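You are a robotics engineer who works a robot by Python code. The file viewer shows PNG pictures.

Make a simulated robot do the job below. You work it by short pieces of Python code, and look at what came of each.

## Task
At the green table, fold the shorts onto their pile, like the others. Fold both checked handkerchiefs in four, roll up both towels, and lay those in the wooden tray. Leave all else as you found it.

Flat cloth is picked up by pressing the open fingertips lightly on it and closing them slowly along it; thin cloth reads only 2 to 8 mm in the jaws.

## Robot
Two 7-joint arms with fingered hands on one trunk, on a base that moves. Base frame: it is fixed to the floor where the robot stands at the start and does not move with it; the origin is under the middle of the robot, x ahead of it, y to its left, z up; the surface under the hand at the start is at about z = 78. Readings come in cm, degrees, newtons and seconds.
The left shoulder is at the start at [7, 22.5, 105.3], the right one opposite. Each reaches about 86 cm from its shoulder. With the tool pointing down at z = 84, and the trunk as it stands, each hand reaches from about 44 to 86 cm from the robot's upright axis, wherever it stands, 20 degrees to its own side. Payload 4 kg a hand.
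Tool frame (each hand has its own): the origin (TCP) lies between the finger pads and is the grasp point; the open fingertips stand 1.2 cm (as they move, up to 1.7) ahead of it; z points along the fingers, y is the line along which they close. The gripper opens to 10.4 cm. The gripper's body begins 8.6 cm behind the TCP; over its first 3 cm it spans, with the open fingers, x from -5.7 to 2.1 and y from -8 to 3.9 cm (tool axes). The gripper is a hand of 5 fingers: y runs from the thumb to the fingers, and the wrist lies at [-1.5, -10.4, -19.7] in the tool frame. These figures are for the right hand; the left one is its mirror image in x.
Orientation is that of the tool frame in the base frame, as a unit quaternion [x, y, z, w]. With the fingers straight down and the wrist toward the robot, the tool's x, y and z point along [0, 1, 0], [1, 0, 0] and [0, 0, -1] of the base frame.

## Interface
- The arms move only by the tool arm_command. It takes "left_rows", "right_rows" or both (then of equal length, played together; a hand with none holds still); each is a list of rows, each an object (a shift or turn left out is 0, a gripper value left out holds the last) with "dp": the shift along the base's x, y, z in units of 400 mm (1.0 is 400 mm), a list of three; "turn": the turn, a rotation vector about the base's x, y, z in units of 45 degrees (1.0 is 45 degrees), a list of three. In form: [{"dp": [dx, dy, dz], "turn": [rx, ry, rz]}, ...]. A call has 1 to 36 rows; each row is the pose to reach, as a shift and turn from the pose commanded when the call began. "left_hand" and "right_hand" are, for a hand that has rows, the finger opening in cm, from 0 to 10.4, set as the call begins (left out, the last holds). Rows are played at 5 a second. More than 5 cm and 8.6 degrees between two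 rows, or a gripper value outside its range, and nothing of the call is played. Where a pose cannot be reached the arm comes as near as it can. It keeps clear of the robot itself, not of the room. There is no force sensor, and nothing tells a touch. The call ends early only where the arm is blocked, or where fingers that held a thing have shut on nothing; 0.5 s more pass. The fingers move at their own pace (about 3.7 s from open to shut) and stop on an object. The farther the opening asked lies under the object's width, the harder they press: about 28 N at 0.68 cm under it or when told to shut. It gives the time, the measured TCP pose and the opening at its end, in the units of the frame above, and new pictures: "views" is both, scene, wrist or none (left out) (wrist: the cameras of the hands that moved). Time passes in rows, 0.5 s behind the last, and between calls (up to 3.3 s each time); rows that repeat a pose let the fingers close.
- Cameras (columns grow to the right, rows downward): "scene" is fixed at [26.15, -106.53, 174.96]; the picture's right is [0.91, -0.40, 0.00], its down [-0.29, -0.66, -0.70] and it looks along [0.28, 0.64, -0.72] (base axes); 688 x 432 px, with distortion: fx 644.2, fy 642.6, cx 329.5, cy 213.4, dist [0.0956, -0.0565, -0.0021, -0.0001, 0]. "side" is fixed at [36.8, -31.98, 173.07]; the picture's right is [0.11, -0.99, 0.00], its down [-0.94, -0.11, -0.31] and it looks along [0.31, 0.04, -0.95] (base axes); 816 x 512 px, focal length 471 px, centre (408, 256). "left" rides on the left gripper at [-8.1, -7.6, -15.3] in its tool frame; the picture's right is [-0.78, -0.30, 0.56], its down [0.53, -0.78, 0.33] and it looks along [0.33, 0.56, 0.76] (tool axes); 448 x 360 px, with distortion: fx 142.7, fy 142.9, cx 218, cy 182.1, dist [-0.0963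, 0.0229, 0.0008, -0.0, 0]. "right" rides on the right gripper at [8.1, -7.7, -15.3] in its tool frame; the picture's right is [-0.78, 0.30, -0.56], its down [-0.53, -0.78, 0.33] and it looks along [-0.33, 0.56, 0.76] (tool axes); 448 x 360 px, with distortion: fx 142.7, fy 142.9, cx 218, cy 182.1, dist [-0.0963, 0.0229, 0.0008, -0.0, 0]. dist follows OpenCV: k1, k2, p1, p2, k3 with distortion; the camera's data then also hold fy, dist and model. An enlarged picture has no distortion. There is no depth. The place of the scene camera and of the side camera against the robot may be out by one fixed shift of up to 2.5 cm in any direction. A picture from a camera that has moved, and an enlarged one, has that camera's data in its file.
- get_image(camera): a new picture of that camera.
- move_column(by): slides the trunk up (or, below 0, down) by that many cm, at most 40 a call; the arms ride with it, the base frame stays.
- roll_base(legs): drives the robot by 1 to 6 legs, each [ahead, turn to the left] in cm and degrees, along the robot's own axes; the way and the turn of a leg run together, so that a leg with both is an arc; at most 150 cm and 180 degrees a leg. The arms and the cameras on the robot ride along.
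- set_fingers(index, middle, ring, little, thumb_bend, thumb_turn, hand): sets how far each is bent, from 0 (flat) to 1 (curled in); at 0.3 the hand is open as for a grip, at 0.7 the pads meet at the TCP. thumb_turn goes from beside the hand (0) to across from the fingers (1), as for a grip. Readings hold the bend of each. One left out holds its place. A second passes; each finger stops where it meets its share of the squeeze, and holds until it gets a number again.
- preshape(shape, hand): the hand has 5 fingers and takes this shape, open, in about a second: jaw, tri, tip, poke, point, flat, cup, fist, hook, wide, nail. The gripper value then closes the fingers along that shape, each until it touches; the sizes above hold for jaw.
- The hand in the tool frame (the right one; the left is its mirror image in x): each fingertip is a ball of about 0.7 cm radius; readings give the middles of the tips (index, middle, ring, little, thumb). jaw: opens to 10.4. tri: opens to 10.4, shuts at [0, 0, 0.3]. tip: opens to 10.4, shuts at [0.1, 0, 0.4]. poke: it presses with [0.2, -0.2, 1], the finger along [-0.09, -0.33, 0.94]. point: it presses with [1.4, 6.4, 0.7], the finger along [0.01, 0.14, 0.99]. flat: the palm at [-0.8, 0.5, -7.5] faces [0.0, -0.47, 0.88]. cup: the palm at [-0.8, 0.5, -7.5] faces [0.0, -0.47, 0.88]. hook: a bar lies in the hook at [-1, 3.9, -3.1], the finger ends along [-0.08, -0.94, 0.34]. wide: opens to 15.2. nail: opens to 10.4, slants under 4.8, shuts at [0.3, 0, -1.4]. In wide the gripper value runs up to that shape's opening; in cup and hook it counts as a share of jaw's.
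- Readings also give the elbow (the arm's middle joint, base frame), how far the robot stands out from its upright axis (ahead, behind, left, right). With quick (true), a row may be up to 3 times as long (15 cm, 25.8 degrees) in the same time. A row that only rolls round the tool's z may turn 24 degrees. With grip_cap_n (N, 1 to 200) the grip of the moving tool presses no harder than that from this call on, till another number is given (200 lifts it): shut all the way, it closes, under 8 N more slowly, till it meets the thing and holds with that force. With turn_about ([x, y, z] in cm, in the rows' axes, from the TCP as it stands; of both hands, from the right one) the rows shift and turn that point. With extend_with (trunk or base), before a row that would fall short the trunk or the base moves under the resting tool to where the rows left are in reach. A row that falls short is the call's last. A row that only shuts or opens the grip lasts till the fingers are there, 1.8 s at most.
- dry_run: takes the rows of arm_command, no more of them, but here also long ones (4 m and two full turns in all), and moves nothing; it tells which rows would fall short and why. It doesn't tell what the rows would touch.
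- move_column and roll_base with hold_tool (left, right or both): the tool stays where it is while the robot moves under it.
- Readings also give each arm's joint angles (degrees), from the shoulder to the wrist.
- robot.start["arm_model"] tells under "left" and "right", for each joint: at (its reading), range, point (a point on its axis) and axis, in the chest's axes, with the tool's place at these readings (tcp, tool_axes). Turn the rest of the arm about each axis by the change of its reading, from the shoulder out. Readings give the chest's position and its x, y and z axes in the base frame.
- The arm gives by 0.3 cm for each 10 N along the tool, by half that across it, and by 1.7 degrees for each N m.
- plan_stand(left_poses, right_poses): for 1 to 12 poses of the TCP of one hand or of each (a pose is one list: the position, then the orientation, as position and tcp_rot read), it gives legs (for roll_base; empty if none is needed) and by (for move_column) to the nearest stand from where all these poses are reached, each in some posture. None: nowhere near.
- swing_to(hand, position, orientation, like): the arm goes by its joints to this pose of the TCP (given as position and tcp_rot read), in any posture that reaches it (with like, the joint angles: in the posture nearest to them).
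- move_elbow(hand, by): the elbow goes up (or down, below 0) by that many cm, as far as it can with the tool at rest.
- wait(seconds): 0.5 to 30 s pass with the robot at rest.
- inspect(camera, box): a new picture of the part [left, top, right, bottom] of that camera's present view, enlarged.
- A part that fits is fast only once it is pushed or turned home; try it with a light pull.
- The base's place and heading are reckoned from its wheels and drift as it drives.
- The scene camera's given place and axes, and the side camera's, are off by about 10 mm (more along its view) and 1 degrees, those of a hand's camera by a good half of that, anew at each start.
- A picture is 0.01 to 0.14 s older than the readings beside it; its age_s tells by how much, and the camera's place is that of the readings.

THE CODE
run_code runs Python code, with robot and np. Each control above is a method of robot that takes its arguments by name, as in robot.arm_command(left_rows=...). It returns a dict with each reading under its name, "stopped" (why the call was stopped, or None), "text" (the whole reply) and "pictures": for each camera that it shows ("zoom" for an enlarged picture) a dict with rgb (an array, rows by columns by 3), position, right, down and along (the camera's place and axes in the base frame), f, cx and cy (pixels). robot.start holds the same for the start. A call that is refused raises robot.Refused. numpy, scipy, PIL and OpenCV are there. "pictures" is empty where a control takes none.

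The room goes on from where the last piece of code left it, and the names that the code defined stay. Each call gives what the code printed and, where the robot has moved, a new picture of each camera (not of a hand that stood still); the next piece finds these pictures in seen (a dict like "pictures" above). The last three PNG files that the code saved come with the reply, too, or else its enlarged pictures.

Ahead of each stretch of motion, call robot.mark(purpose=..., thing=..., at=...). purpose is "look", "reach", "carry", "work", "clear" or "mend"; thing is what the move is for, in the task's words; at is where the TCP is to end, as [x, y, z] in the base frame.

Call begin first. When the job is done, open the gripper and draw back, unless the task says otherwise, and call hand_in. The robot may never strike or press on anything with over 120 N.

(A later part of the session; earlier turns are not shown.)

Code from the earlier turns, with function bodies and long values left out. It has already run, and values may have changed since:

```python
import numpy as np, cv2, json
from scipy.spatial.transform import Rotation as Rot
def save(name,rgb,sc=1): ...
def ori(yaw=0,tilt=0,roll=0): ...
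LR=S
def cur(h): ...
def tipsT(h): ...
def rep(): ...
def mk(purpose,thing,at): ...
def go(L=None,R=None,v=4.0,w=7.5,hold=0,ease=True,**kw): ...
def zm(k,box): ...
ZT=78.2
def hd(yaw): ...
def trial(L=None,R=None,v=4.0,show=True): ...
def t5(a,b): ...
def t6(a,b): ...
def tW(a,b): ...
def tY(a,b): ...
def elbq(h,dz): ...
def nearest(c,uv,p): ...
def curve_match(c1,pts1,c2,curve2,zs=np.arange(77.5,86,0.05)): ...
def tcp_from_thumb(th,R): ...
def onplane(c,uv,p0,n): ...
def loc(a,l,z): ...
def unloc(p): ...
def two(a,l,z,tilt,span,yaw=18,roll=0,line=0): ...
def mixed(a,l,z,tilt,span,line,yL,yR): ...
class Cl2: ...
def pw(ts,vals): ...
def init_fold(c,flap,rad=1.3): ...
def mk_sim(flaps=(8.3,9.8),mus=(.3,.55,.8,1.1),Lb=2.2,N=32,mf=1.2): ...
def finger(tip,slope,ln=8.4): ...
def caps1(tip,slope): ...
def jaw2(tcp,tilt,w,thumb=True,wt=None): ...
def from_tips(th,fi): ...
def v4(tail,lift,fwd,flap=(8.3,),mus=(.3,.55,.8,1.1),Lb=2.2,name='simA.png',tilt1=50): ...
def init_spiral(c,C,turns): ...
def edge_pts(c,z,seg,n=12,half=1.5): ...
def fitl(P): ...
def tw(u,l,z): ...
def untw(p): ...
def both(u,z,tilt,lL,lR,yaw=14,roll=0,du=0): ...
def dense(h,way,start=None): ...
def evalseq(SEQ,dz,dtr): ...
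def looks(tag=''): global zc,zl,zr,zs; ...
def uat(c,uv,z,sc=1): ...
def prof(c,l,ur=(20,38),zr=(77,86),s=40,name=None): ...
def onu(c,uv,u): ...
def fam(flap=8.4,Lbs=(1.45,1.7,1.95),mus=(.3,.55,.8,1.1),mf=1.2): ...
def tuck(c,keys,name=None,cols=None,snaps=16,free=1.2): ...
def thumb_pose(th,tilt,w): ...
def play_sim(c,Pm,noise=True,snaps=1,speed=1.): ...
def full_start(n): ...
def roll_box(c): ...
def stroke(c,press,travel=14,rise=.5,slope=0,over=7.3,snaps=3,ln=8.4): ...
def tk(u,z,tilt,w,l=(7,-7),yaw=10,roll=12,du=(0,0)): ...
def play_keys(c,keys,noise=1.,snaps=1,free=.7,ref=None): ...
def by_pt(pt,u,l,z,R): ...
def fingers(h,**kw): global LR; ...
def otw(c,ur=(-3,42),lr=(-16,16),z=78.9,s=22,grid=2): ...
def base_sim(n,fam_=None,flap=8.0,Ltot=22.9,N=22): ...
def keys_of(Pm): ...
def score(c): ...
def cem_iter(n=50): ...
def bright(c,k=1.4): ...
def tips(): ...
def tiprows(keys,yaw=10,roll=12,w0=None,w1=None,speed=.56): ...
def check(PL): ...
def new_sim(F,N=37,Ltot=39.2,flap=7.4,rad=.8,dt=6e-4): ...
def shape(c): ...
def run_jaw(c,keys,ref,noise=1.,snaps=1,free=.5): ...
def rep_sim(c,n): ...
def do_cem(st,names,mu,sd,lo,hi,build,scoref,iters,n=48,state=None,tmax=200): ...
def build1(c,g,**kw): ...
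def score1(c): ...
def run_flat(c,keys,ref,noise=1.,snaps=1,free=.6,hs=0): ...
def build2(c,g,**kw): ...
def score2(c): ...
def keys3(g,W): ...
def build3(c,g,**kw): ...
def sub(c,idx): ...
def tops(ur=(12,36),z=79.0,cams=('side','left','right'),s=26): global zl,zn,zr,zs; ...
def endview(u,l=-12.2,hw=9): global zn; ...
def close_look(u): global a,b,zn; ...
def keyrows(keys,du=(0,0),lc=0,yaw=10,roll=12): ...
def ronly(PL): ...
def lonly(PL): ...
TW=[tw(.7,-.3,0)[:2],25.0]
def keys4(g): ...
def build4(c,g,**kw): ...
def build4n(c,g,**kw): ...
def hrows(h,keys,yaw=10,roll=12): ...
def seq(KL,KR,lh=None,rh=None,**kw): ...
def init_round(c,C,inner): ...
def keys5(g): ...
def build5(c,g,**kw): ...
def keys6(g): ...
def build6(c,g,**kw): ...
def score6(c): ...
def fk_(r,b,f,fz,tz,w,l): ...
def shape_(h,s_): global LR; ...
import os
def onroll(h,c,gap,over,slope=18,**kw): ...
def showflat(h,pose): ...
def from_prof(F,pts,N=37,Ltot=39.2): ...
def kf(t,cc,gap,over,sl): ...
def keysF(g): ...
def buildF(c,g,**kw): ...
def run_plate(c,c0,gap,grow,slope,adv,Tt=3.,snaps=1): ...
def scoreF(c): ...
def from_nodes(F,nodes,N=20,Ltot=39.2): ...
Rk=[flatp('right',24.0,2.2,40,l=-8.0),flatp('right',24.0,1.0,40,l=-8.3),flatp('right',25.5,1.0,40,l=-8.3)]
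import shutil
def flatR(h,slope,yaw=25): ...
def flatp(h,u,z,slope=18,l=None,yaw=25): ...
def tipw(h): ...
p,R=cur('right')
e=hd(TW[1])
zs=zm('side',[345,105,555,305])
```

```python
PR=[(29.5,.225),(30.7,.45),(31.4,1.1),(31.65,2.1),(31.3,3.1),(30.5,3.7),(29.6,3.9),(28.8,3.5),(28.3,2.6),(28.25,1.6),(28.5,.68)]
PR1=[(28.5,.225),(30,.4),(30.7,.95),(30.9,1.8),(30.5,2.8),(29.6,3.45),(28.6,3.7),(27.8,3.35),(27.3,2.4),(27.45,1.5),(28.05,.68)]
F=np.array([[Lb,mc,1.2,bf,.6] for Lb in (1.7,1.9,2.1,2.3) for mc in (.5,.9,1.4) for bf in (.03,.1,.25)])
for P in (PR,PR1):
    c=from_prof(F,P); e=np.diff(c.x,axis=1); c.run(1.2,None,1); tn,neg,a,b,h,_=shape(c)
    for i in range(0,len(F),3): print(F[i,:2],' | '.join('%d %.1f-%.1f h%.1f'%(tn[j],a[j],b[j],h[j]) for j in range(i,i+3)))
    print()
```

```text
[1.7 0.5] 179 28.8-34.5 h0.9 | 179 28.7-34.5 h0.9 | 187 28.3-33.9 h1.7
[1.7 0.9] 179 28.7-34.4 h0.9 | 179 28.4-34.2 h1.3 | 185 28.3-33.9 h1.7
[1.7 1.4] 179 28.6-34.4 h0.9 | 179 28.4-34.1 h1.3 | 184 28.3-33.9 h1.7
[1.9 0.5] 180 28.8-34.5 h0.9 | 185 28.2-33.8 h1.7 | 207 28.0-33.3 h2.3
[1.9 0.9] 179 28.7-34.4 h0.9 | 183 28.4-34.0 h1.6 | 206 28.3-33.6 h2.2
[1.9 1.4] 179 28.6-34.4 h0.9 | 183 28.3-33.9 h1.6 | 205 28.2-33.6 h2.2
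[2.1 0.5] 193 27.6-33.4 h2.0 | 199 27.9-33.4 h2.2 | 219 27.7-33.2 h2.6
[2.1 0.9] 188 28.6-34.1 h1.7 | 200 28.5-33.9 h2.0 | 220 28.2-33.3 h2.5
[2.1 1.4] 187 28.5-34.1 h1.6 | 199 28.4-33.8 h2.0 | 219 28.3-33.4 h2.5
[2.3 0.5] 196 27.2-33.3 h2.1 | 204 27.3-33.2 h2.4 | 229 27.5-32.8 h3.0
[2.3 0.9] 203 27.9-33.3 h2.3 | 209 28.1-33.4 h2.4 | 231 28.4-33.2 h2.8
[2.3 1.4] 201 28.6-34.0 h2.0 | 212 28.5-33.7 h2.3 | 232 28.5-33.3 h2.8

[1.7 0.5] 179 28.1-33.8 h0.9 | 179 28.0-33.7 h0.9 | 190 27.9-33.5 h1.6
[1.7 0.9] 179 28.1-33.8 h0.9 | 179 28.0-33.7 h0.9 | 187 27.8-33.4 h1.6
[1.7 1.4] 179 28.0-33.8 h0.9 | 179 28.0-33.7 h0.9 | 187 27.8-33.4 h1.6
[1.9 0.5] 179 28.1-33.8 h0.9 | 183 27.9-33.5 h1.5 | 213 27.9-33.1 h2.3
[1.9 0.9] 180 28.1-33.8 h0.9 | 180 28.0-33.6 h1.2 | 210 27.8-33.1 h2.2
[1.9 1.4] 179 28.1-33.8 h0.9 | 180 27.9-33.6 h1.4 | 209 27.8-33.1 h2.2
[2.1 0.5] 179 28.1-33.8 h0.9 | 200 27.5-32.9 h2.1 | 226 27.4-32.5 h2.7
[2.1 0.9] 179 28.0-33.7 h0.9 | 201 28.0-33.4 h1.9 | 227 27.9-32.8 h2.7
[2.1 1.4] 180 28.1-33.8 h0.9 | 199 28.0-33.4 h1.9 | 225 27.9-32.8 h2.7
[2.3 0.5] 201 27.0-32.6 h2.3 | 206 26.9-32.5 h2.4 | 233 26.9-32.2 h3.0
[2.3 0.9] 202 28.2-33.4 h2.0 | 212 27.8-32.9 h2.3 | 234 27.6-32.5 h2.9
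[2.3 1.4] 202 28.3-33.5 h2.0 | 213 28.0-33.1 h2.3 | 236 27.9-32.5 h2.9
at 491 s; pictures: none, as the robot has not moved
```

```python
FAM4=np.array([[2.0,.7,1.0,.15,.5],[2.0,.9,1.2,.2,.5],[2.1,.75,1.3,.1,.6],[2.2,.6,1.1,.2,.5],[2.2,.9,.9,.12,.7],[2.3,.75,1.2,.15,.5],[2.1,1.1,1.1,.15,.6],[2.3,1.0,1.1,.08,.6]])
P2=[(27.5,.225),(29,.32),(29.9,.8),(30.3,1.5),(30,2.3),(29.2,2.8),(28.3,2.9),(27.2,2.6),(26.4,1.95),(26.2,1.35),(26.7,.9),(27.6,.7),(28.6,.7)]
cS=from_prof(FAM4,P2); run_flat(cS,[kf(0,28.2,3.2,5,22),kf(.4,28.2,2.9,5,22)],0,noise=0,free=0); cS.log=[]; cS.x00=cS.x[:,0].real.copy()
def keysG(g):
    k0=kf(0,28.2,2.9,5,22); u1=k0[1]-g['d1']; u2=u1-g['d2']; u3=u2-g['d3']; u4=u3-g['d4']
    return [k0,(.6,u1,g['z1'],g['s1']),(1.2,u2,g['z2'],g['s2']),(1.8,u3,g['z3'],g['s3']),(2.4,u4,g['z4'],g['s3'])]
def buildG(c,g,**kw): run_flat(c,keysG(g),0,noise=1.2,free=0,**kw)
def scoreG(c):
    tn,neg,a,b,h,s0=shape(c); W=b-a; tip=c.capold[0][:,0].real if False else 0
    return np.clip((tn-360)/180,-1,1.3)+.1*np.minimum(c.x[:,-1].imag,2)-.04*np.maximum(0,W-4.6)-.002*np.maximum(0,neg-40)-.002*np.maximum(0,c.fmax-60)-.1*np.maximum(0,c.x00-c.x[:,0].real-.3)
ng=['d1','z1','s1','d2','z2','s2','d3','z3','s3','d4','z4']
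sG=do_cem(cS,ng,[2.5,1.9,28,2.3,2.7,35,2.3,3.1,35,2.3,3.1],[.7,.4,7,.7,.4,8,.7,.3,8,.7,.3],[0,1.2,10,0,1.2,10,0,1.6,10,0,1.6],[5,4,45,5,4.5,50,5,4.5,55,4,4.5],buildG,scoreG,14,n=48,tmax=190)
c=rep_sim(cS,2); buildG(c,dict(zip(ng,sG['mu'])),snaps=8); c.run(.6,None,1); c.draw('simA.png',xr=(19,35),h=5.5,sc=10)
print(np.round(keysG(dict(zip(ng,sG['mu']))),2))
```

```text
cand 1.07 best 1.22 elite 1.05 all 0.59 | cand 1.17 best 1.17 elite 1.11 all 0.64 | cand 1.06 best 1.20 elite 1.09 all 0.81 | cand 1.21 best 1.21 elite 1.15 all 0.83 | cand 1.21 best 1.25 elite 1.19 all 0.97 | cand 1.10 best 1.23 elite 1.20 all 1.02 | cand 1.10 best 1.24 elite 1.20 all 0.99 | cand 1.23 best 1.24 elite 1.22 all 0.98 | cand 1.22 best 1.23 elite 1.22 all 1.03 | cand 1.09 best 1.27 elite 1.23 all 1.09 | cand 1.22 best 1.25 elite 1.24 all 1.11 | cand 1.10 best 1.27 elite 1.24 all 1.12 | cand 1.12 best 1.25 elite 1.24 all 1.12 | cand 1.23 best 1.27 elite 1.25 all 1.15 | 
{'d1': 3.16, 'z1': 1.92, 's1': 36.37, 'd2': 3.24, 'z2': 3.2, 's2': 45.26, 'd3': 3.03, 'z3': 3.18, 's3': 35.52, 'd4': 2.32, 'z4': 3.08}
[[ 0.   33.2   1.74 22.  ]
 [ 0.6  30.04  1.92 36.37]
 [ 1.2  26.8   3.2  45.26]
 [ 1.8  23.77  3.18 35.52]
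 [ 2.4  21.46  3.08 35.52]]
at 491 s; pictures: simA.png
```

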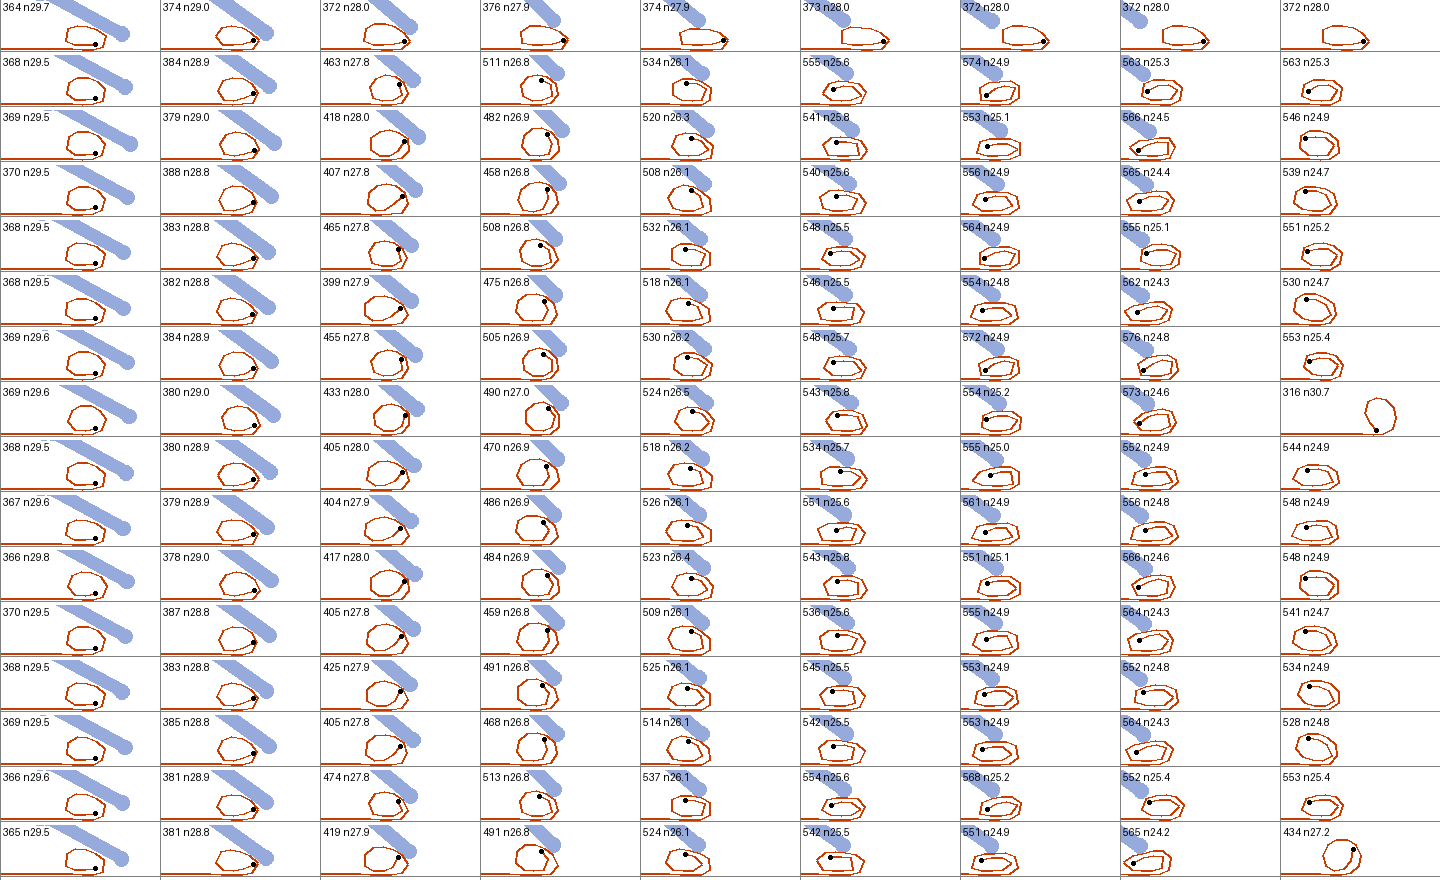

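```python
p,R=cur('right'); e=hd(TW[1])
Rk=[(p+[0,0,.6]-.4*e,R),(p+[0,0,2.2]-1.8*e,R),flatp('right',26.2,5.6,33,l=-7.5),flatp('right',33.5,5.8,25,l=-6),flatp('right',36.7,3.9,22),flatp('right',36.0,2.1,22),flatp('right',33.2,1.74,22)]
trial(R=Rk,v=[1,1.5,2.5,3,2.5,1,1])
mk('work','roll up the white towel',Rk[-1][0])
go(R=Rk,v=[1,1.5,2.5,3,2.5,1,1])
rep(); print(tipw('right')); endview(27)
zs=zm('side',[345,105,555,305]); save('top.png',otw(zs,ur=(14,38),z=80,s=24),1)
```

```text
14 rows: every row is in reach
    right [  77.   27. -107.   71.   32.  -18.   74.] [ 75. -21. 103.] (np.float64(7.0), 'wrist/green', 13)
left [79.36 27.98 79.77] ytr [  5.6   5.3 -15.8] err [ 0.06 -0.09 -0.03] w 0.0 q [  92.   32. -116.   90.   59.  -26.   67.] elb [ 41.  46. 111.]
right [92.68 19.94 75.09] ytr [48.2 17.9  9.3] err [-0.02  0.02 -0.03] w 0.0 q [  78.   27. -107.   71.   32.  -18.   75.] elb [ 75. -21. 104.]
stand [ 26.19  -4.7   26.25 110.63] t 493.9 stopped: None
[[31.43 -2.91  2.26]
 [33.19 -4.47  1.83]
 [33.21 -6.99  1.59]
 [31.7  -9.92  1.31]
 [26.3  -2.26  3.68]]
at 494 s; pictures: scene, right, side, pr.png, top.png
```

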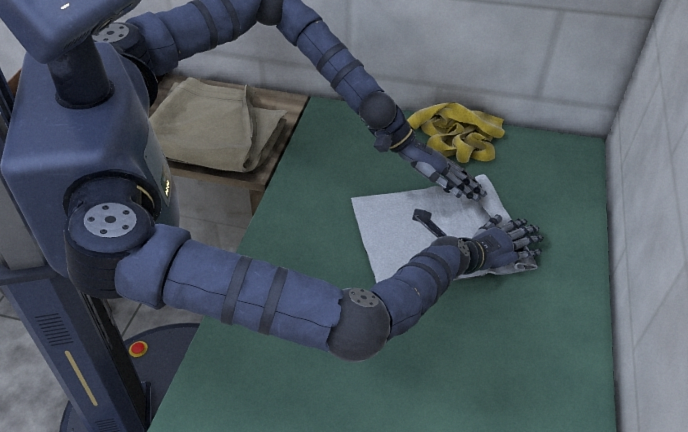

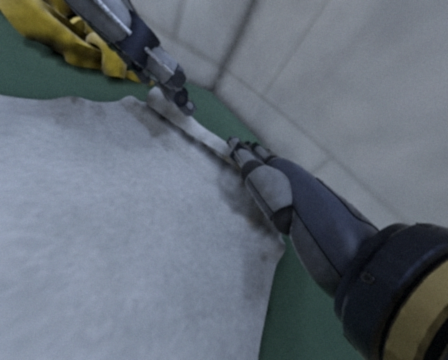

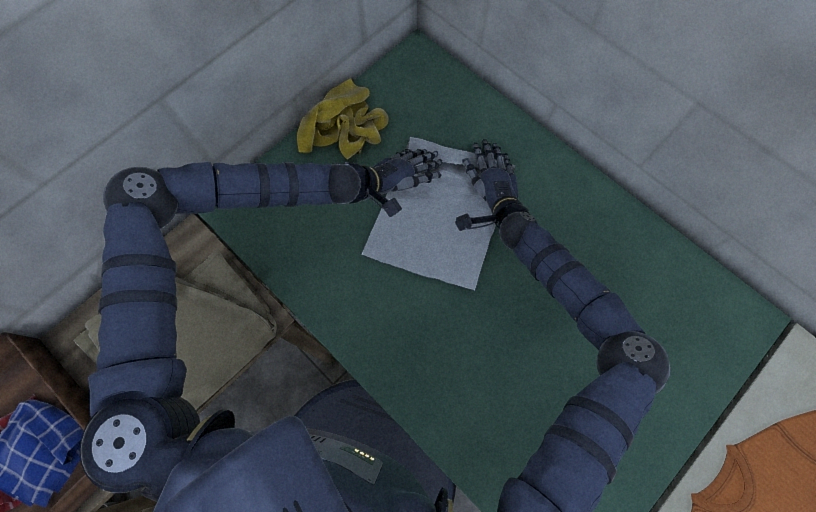

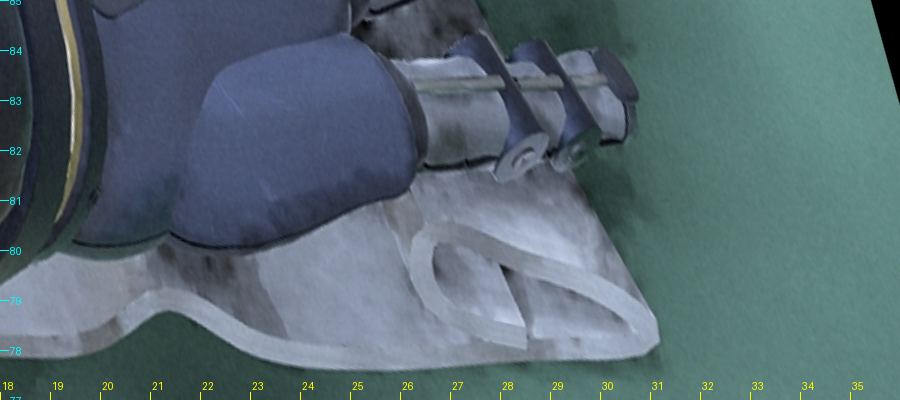

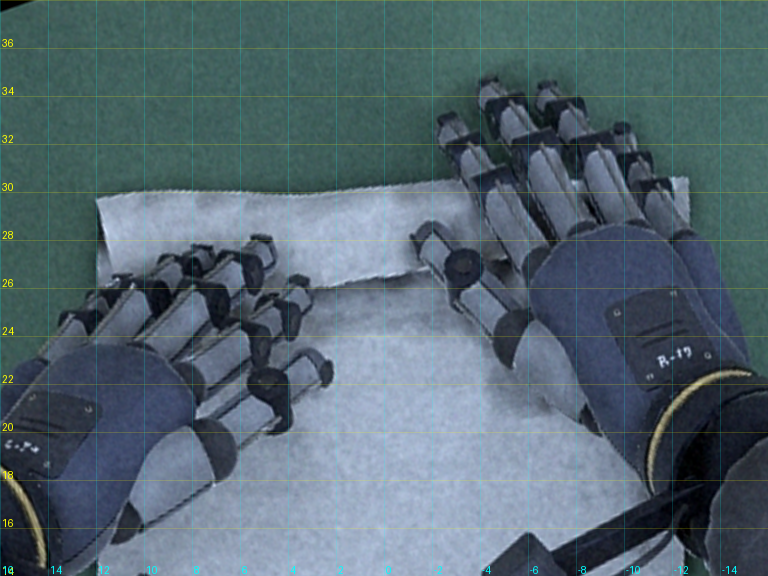

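```python
def flatR(h,slope,yaw=25,rl=6):
    sg=1 if h=='right' else -1
    return Rot.from_rotvec(hd(TW[1]+90)*np.radians(slope)).as_matrix()@ori(TW[1]+sg*yaw,38,-sg*rl)
def flatp(h,u,z,slope=18,l=None,yaw=25,rl=6):
    "flat hand by the point between middle and ring tips: towel u, height over the table"
    sg=1 if h=='right' else -1; l=-sg*5.7 if l is None else l
    R=flatR(h,slope,yaw,rl); return (tw(u,l,ZT+z)-R@np.array([-2.16*sg,10.14,-2.22]),R)
Lk=[flatp('left',25.8,6.0,34,l=5.9),flatp('left',32.5,5.9,28,l=5.9),flatp('left',35.0,3.6,28,l=5.9),flatp('left',34.2,1.6,28,l=5.9),flatp('left',32.2,1.6,28,l=5.9)]
Rk=[cur('right'),cur('right'),flatp('right',33.0,1.6,25),flatp('right',32.7,1.5,27),flatp('right',32.4,1.55,28)]
trial(Lk,Rk,v=[1.5,3,2.5,1,1])
mk('work','roll up the white towel',Lk[-1][0])
go(L=Lk,R=Rk,v=[1.5,3,2.5,1,1])
rep(); print(tipw('left'),tipw('right')); endview(27)
zs=zm('side',[345,105,555,305]); save('top.png',otw(zs,ur=(14,38),z=80,s=24),1)
```

```text
11 rows: every row is in reach
    left [  85.   24. -116.   70.   53.  -17.   58.] [ 45.  43. 107.] (np.float64(8.2), 'elbow/wallL', 0)
    right [  87.   25. -120.   72.   46.  -17.   69.] [ 75. -19. 108.] (np.float64(7.0), 'wrist/green', 0)
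left [85.7  32.06 75.6 ] ytr [ 0.  12.6 -6.2] err [ 0.06 -0.08 -0.06] w 0.0 q [  83.   25. -113.   70.   54.  -18.   54.] elb [ 44.  43. 106.]
right [92.09 18.85 75.58] ytr [50.  12.9  6. ] err [ 0.    0.06 -0.03] w 0.0 q [  86.   25. -119.   72.   45.  -17.   69.] elb [ 75. -20. 108.]
stand [ 26.19  -4.7   26.25 110.67] t 496.5 stopped: None
[[30.18  3.14  1.53]
 [32.26  4.65  1.45]
 [32.27  7.01  1.44]
 [31.12 10.13  1.98]
 [25.24  2.49  3.55]] [[ 30.54  -2.88   1.98]
 [ 32.34  -4.39   1.58]
 [ 32.47  -6.93   1.55]
 [ 31.07 -10.02   1.64]
 [ 25.47  -2.32   3.62]]
at 497 s; pictures: scene, right, left, side, pr.png, top.png
```

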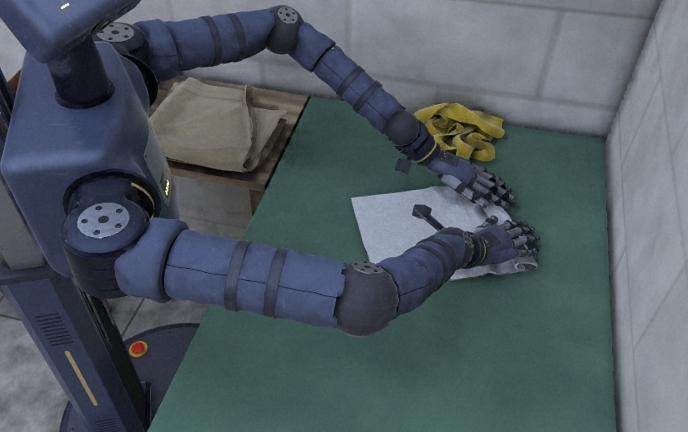

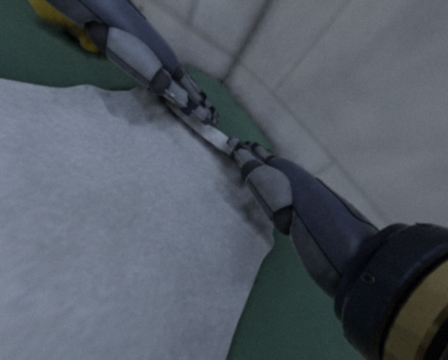

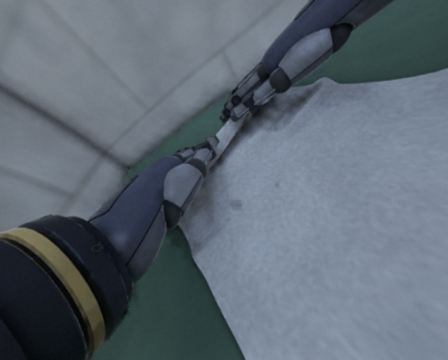

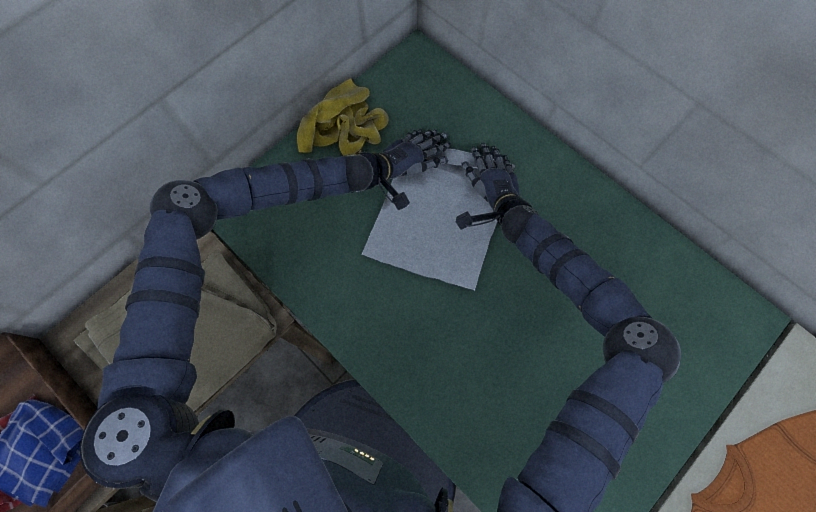

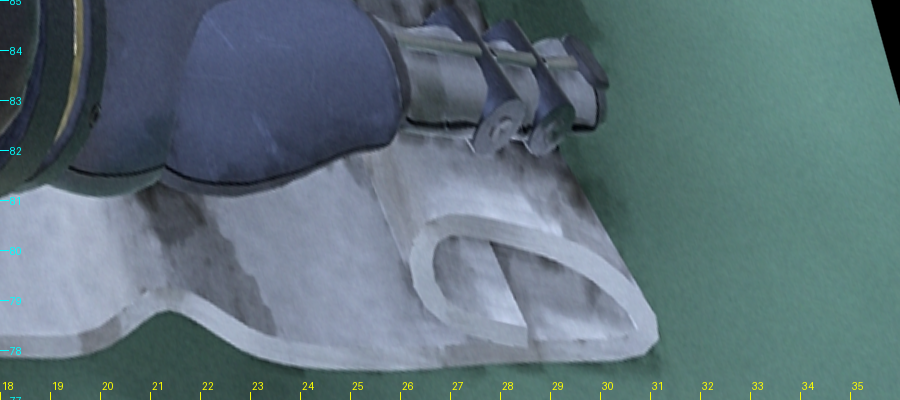

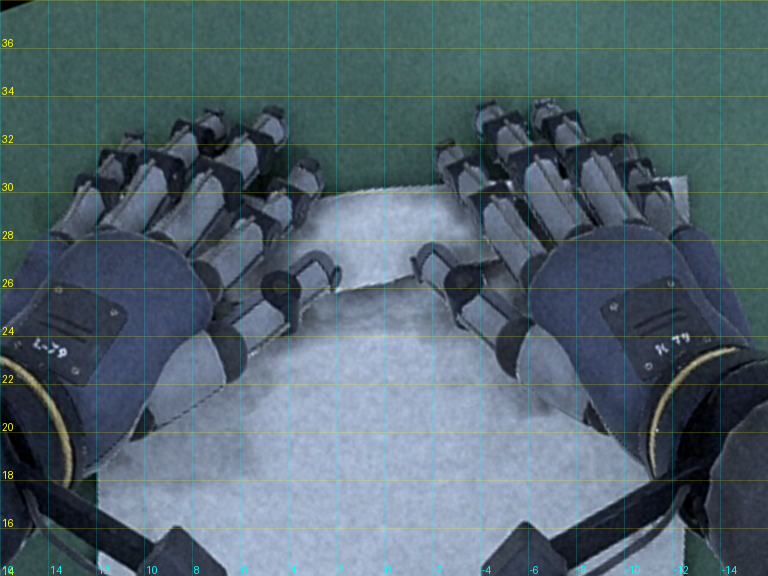

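```python
Lk=[flatp('left',29.7,2.1,38,l=5.9),flatp('left',26.6,3.25,45,l=5.9)]
Rk=[flatp('right',30.0,2.1,38),flatp('right',26.9,3.2,45)]
mk('work','roll up the white towel',Rk[-1][0])
go(L=Lk,R=Rk,v=.9,w=4)
rep(); print(tipw('left'),tipw('right')); close_look(25)
zs=zm('side',[345,105,555,305]); save('top.png',otw(zs,ur=(14,38),z=80,s=24),1)
```

```text
elbow right off forecast by [ 0.5 -2.  -3.3]
left [79.92 29.34 80.3 ] ytr [  2.7  -2.9 -12.8] err [ 0.06 -0.1  -0.01] w 0.0 q [  95.   28. -118.   80.   90.  -30.   36.] elb [ 43.  44. 112.]
right [86.42 16.24 80.22] ytr [47.4 -3.  12.9] err [ 0.03  0.11 -0.04] w 0.0 q [  97.   28. -121.   81.   89.  -29.   40.] elb [ 75. -21. 113.]
stand [ 26.2   -4.68  26.25 110.49] t 499.0 stopped: None
[[24.66  3.12  3.87]
 [26.63  4.64  3.2 ]
 [26.63  7.    3.19]
 [25.68 10.12  4.04]
 [20.51  2.46  7.23]] [[25.31 -2.85  4.13]
 [26.91 -4.36  3.22]
 [27.03 -6.89  3.16]
 [25.74 -9.83  3.69]
 [20.95 -2.28  7.2 ]]
at 499 s; pictures: scene, right, left, side, a.png, pr.png, top.png
```

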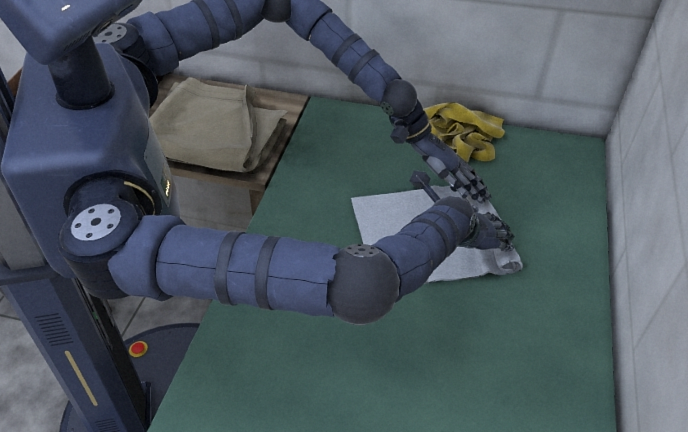

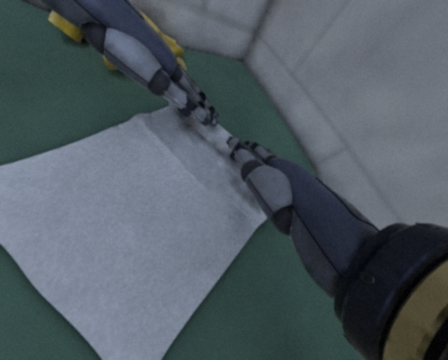

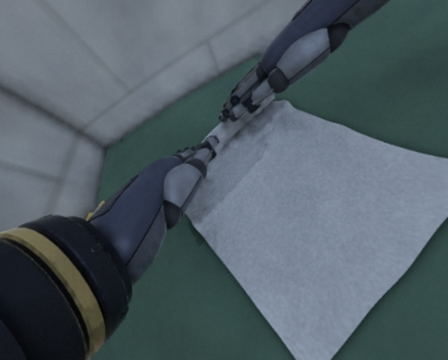

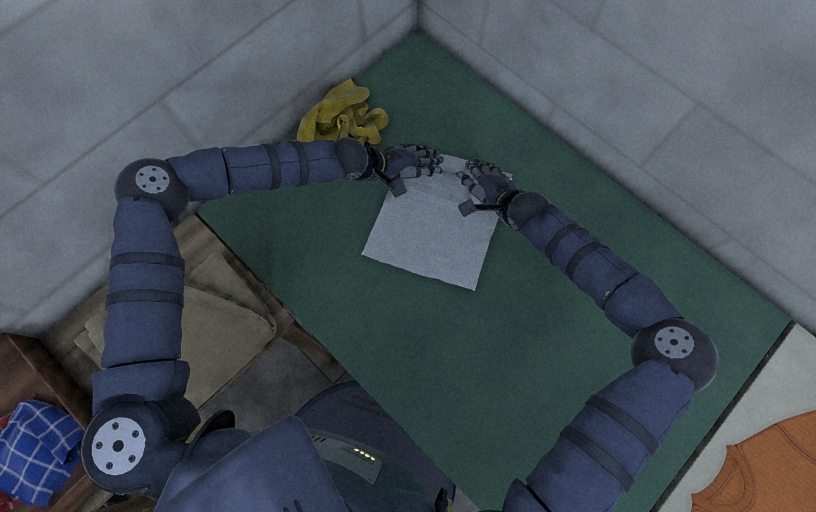

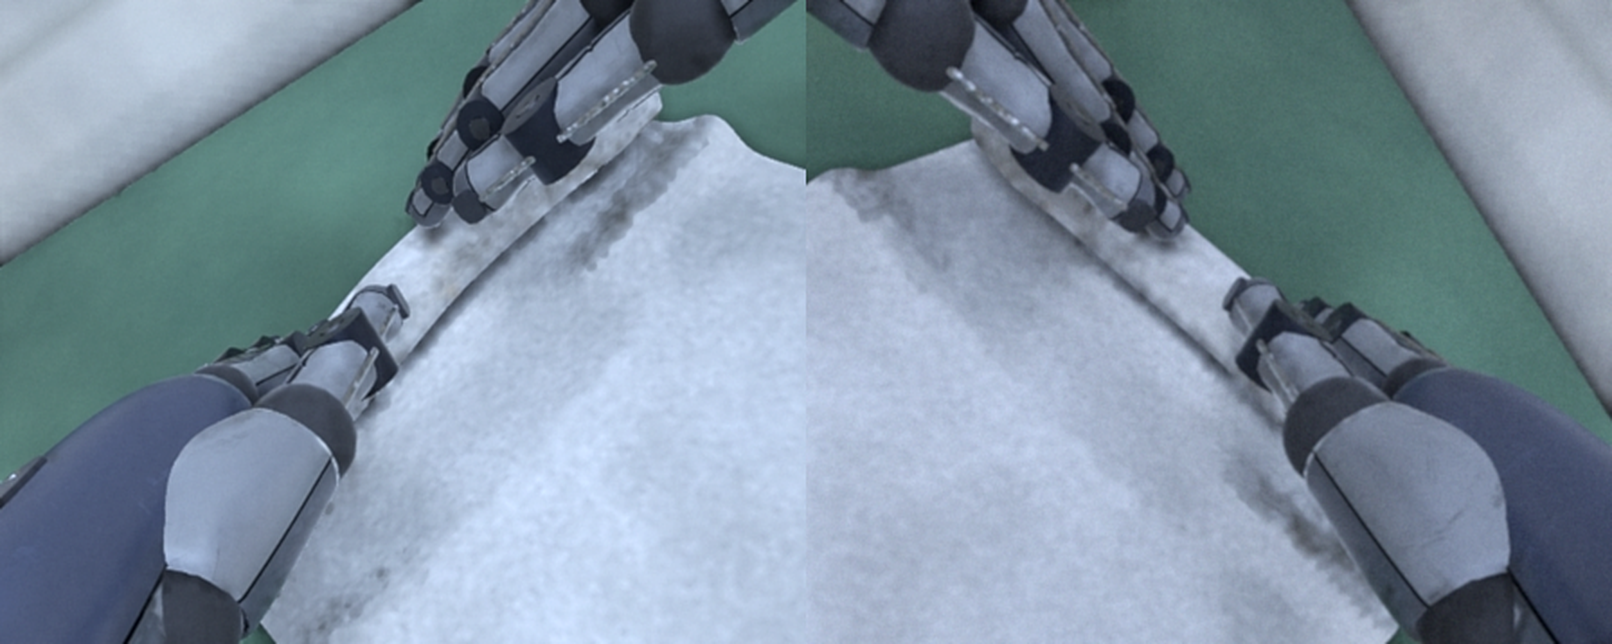

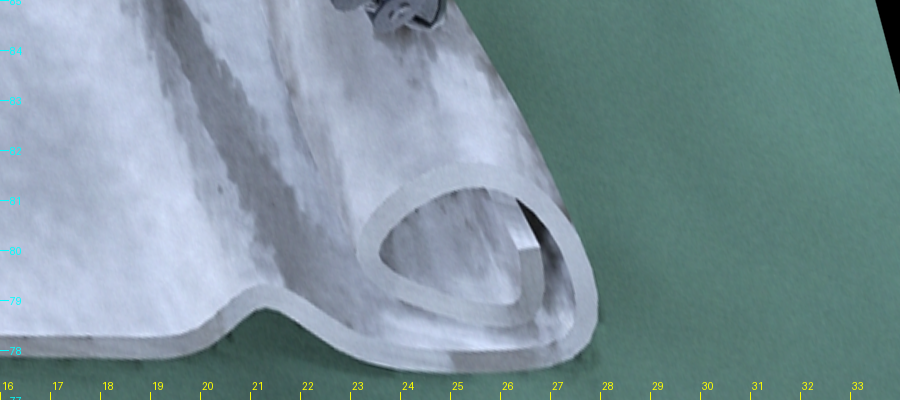

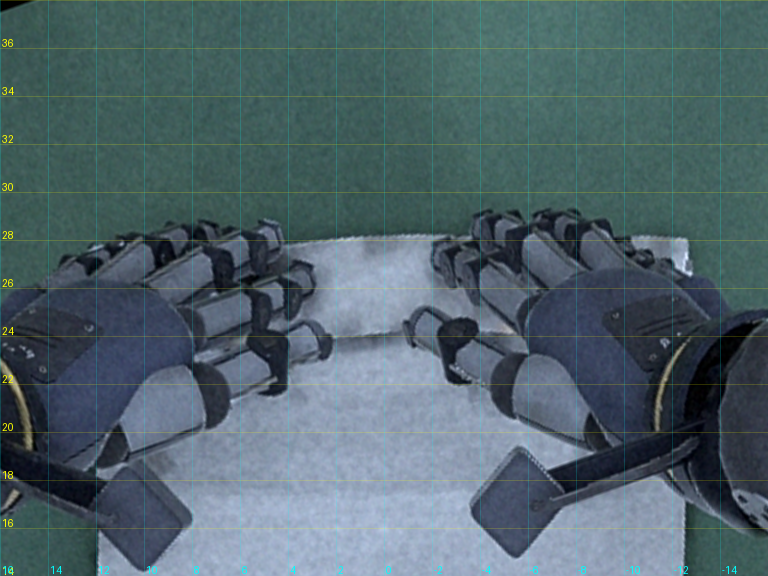

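```python
Lk=[flatp('left',23.6,3.4,40,l=5.9)]
Rk=[flatp('right',23.8,3.4,40)]
go(L=Lk,R=Rk,v=.9,w=4)
rep(); print(tipw('left'),tipw('right')); close_look(23)
zs=zm('side',[345,105,555,305]); save('top.png',otw(zs,ur=(8,32),z=80,s=24),1)
```

```text
left [77.32 28.15 79.54] ytr [  1.8   1.7 -11. ] err [ 0.06 -0.08 -0.01] w 0.0 q [  97.   31. -122.   92.   66.  -26.   59.] elb [ 42.  45. 113.]
right [83.7  14.97 79.54] ytr [48.3  1.7 11.2] err [-0.    0.09 -0.01] w 0.0 q [  97.   32. -122.   93.   63.  -27.   64.] elb [ 75. -24. 113.]
stand [ 26.19  -4.68  26.25 110.66] t 500.5 stopped: None
[[21.62  3.15  3.83]
 [23.64  4.67  3.33]
 [23.64  7.03  3.32]
 [22.62 10.15  4.08]
 [17.2   2.49  6.82]] [[22.1  -2.86  4.19]
 [23.78 -4.37  3.42]
 [23.9  -6.9   3.36]
 [22.57 -9.84  3.77]
 [17.5  -2.3   6.88]]
at 500 s; pictures: scene, right, left, side, a.png, pr.png, top.png
```

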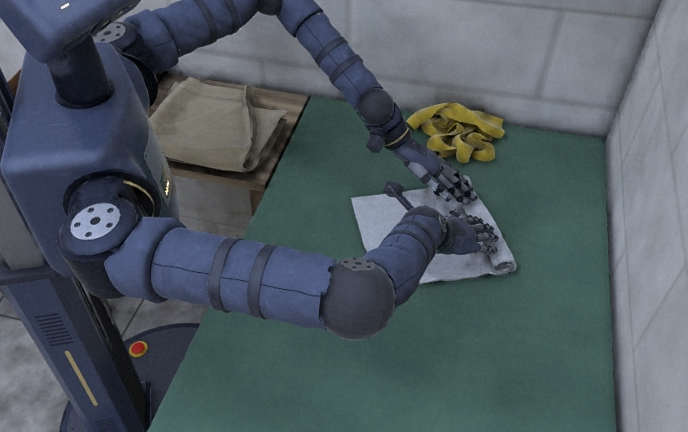

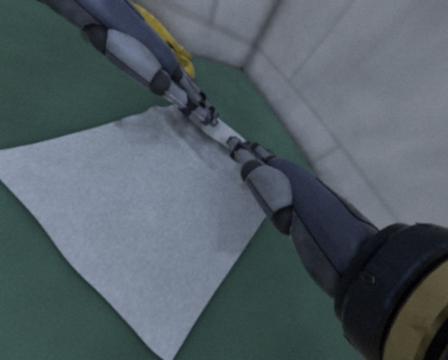

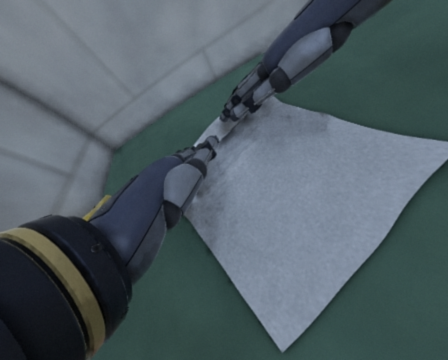

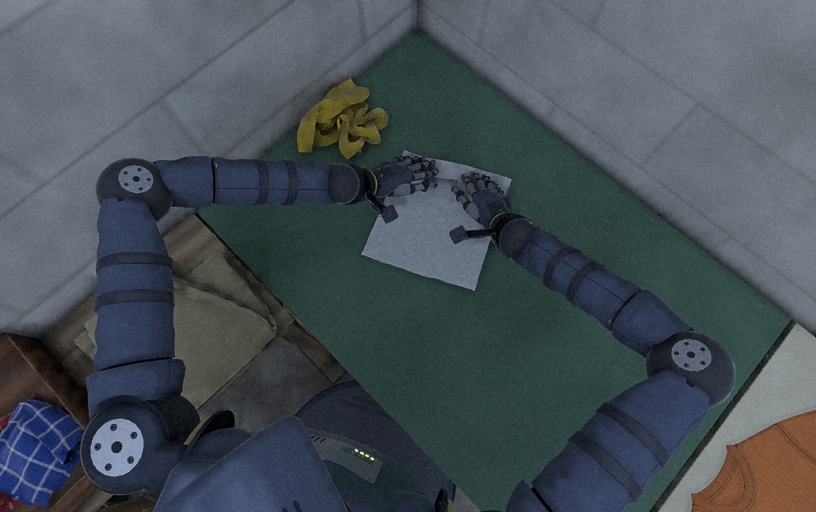

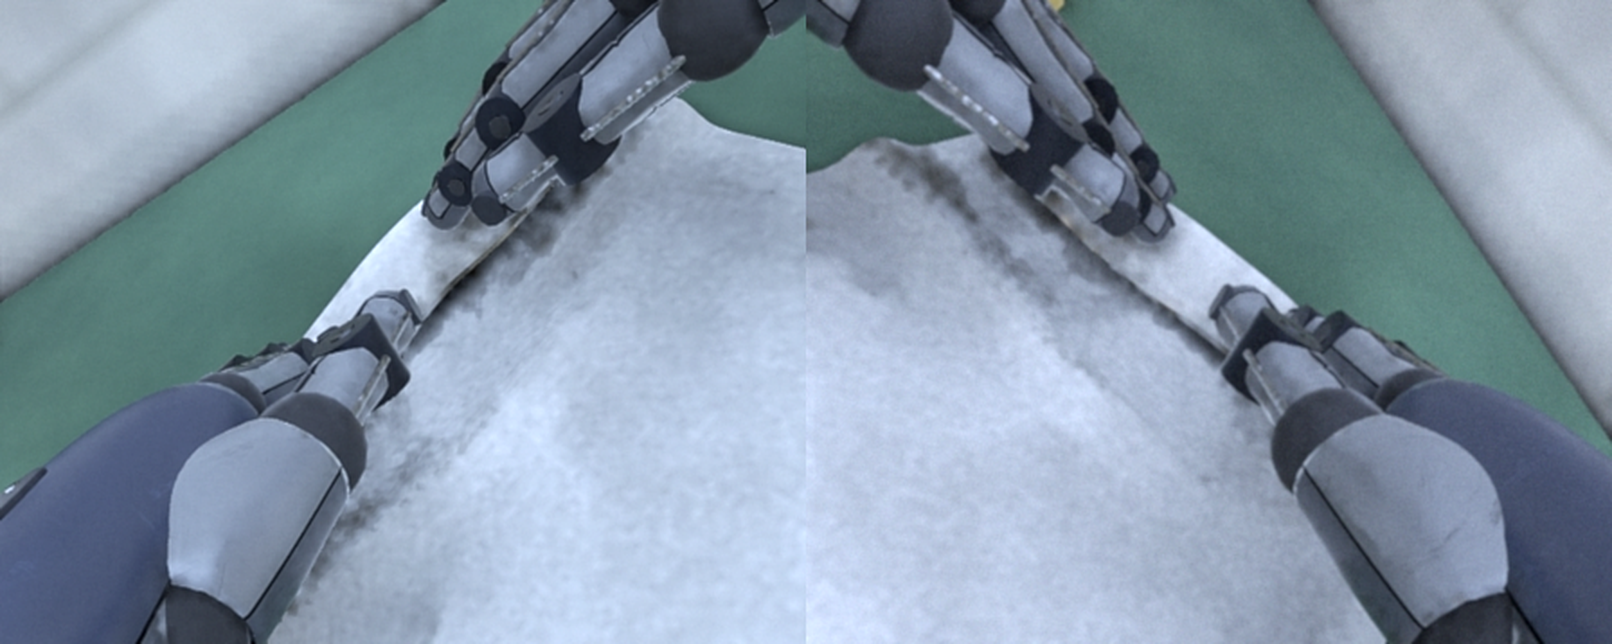

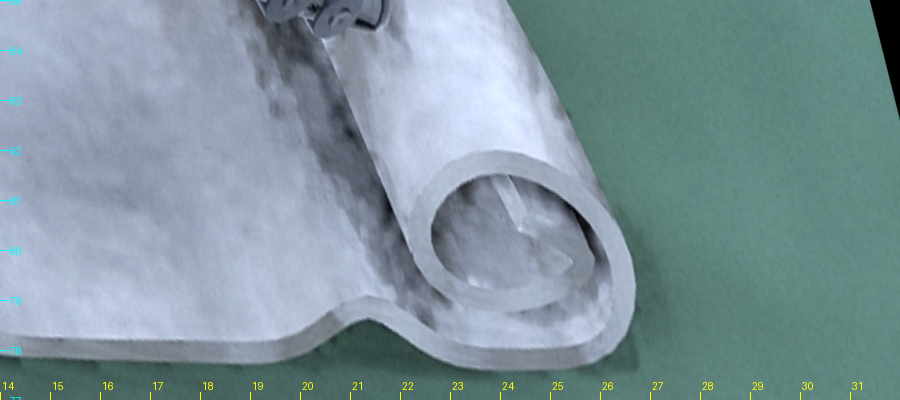

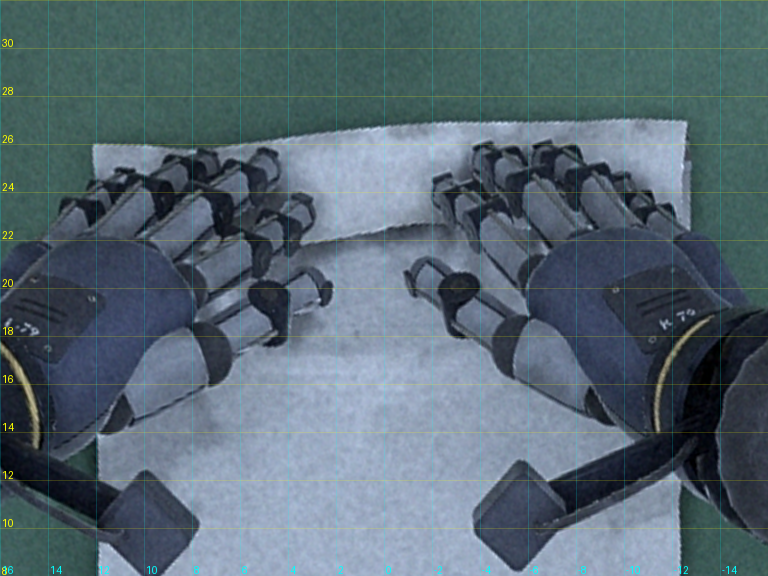

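```python
def strokekeys(c0,r0,th0=28,th1=40,press=.8,ztip=1.3,tail=32,t=.55,n=6,ptip=1.15,dmax=99):
    "keys (tip u, tip z, slope, roll centre) for one rolling stroke toward the robot"
    rad=np.radians; dist=lambda r,p:r-p+.75
    s0=(r0+dist(r0,press)*np.cos(rad(th0))-ztip)/np.sin(rad(th0)); d1=s0-r0*rad(th1-th0); K=[]
    for a in np.linspace(0,1,n+1):
        d=a*d1; r=np.sqrt(r0**2+d*t/np.pi); th=th0+(th1-th0)*a; s=s0*(1-a); D=dist(r,press)
        K.append((c0-d+D*np.sin(rad(th))+s*np.cos(rad(th)),r+D*np.cos(rad(th))-s*np.sin(rad(th)),th,c0-d))
        if d>=dmax: return np.array(K),r
    for a in (.5,1):
        d=d1+r*rad(tail)*a; r=np.sqrt(r0**2+d*t/np.pi); ph=rad(th1-tail*a); D=dist(r,press+(ptip-press)*a)
        K.append((c0-d+D*np.sin(ph),r+D*np.cos(ph),th1,c0-d))
    return np.array(K),r
K,r=strokekeys(24.4,2.15); print(K.round(2),r)
c=rep_sim(cS,1); run_flat(c,[kf(0,28.2,2.9,5,22),(.6,30,2,37),(1.2,26.8,3.2,45),(1.8,24.3,3.3,40)],0,noise=0,free=0); c.log=[]
rr=2.0
for it in range(3):
    tn,neg,a,b,h,_=shape(c); cc=(a+b)/2; K,rr=strokekeys(0,rr)
    ks=[(0,K[0,0]+.3,K[0,1]+.5,K[0,2])]+[(.15+.35*i,*k[:3]) for i,k in enumerate(K)]; c.capold=None
    run_flat(c,ks,cc,noise=.5,snaps=3,free=0); print(shape(c)[0].round(),(cc-(shape(c)[2]+shape(c)[3])/2).round(1),K[-1,3].round(1),rr)
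c.run(.8,None,1); c.draw('simA.png',xr=(0,15),h=7,sc=10,follow=True)
```

```text
[[30.47  1.3  28.   24.4 ]
 [28.74  1.64 30.   23.52]
 [27.04  2.03 32.   22.63]
 [25.37  2.47 34.   21.75]
 [23.73  2.97 36.   20.86]
 [22.13  3.52 38.   19.98]
 [20.57  4.12 40.   19.09]
 [19.31  4.35 40.   18.43]
 [18.04  4.39 40.   17.76]] 2.4051726043980612
[697. 730. 735. 758. 711. 767. 725. 689.] [3.9 3.7 5.  5.8 3.5 5.9 3.8 2.9] -6.0 2.246557365445989
[ 893.  702.  878. 1057.  509.  940.  630.  520.] [ 4.1 -0.4  2.4  5.1 -3.8  3.1 -1.7 -3. ] -7.1 2.506703486229016
[724. 492. 620. 684. 349. 596. 371. 253.] [-2.5 -3.9 -4.5 -5.6 -3.7 -5.7 -5.  -6.1] -8.2 2.7784536857386994
at 500 s; pictures: simA.png
```

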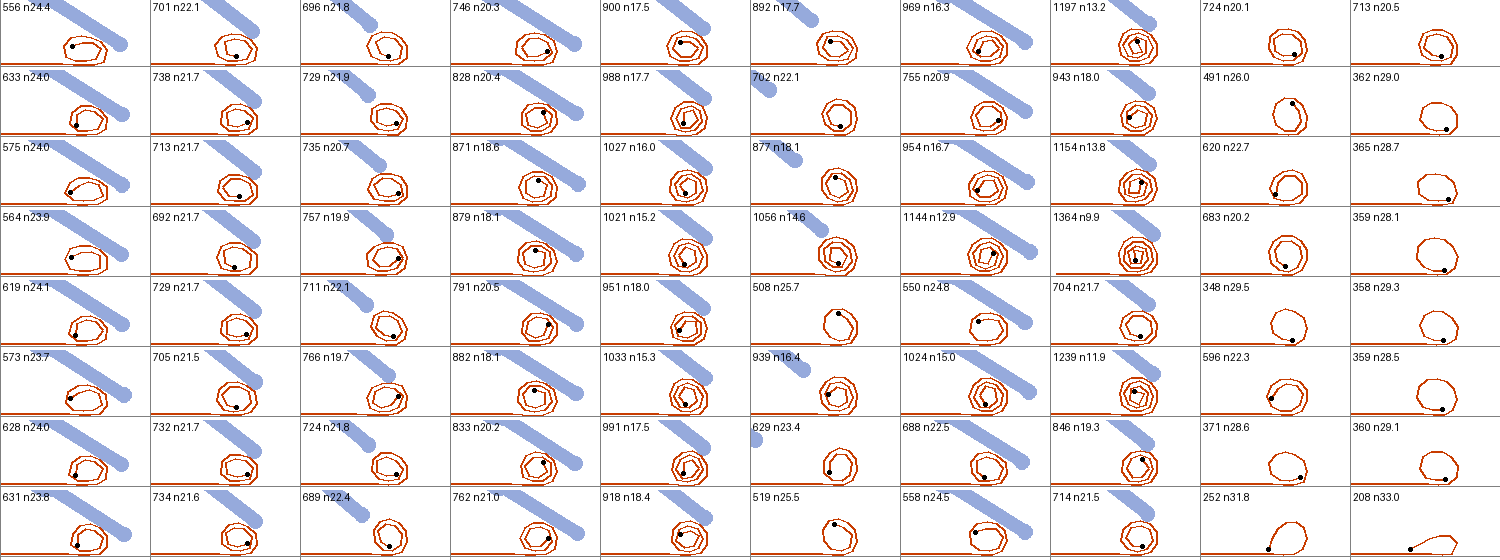

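```python
HL={'left':5.9,'right':-5.7}; FS={'left':(23.6,3.4,40),'right':(23.8,3.4,40)}
def fp(h,k): return flatp(h,k[0],k[1],k[2],l=HL[h])
def reset_path(h,k0,H):
    u,z,s=FS[h]
    return [fp(h,(u+.1,H+1.3,s-2)),fp(h,((u+k0[0])/2+1.5,H+1.4,(s+k0[2])/2)),fp(h,(k0[0]+1.5,k0[1]+1.4,k0[2])),fp(h,(k0[0]+.9,k0[1]+.2,k0[2])),fp(h,k0)]
def reset(h,k0,H):
    W=reset_path(h,k0,H); go(**{h[0].upper():W},v=[1.8,3,2.5,1.3,.8]); FS[h]=tuple(k0[:3])
KR,r=strokekeys(24.3,2.05,press=.85,ptip=1.25,tail=22); KL,_=strokekeys(23.5,2.05,press=.85,ptip=1.25,tail=22); print(KR.round(2))
mk('work','roll up the white towel',fp('right',KR[-1])[0])
reset('right',KR[0],4.4)
rep(); endview(23); zs=zm('side',[345,105,555,305]); save('top.png',otw(zs,ur=(8,34),z=80,s=24),1)
```

```text
[[29.86  1.3  28.   24.3 ]
 [28.29  1.61 30.   23.49]
 [26.73  1.97 32.   22.69]
 [25.21  2.38 34.   21.88]
 [23.72  2.84 36.   21.08]
 [22.26  3.34 38.   20.27]
 [20.84  3.89 40.   19.46]
 [19.99  3.98 40.   19.03]
 [19.15  3.97 40.   18.6 ]]
left [77.34 28.14 79.56] ytr [  1.8   1.7 -11. ] err [ 0.08 -0.09  0.01] w 0.0 q [  97.   31. -122.   92.   66.  -26.   59.] elb [ 42.  45. 113.]
right [89.83 17.78 75.28] ytr [50.1 12.3  6. ] err [ 0.04  0.06 -0.08] w 0.0 q [  84.   29. -114.   79.   40.  -22.   70.] elb [ 75. -22. 106.]
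stand [ 26.19  -4.67  26.25 110.61] t 502.4 stopped: None
at 502 s; pictures: scene, right, side, pr.png, top.png
```

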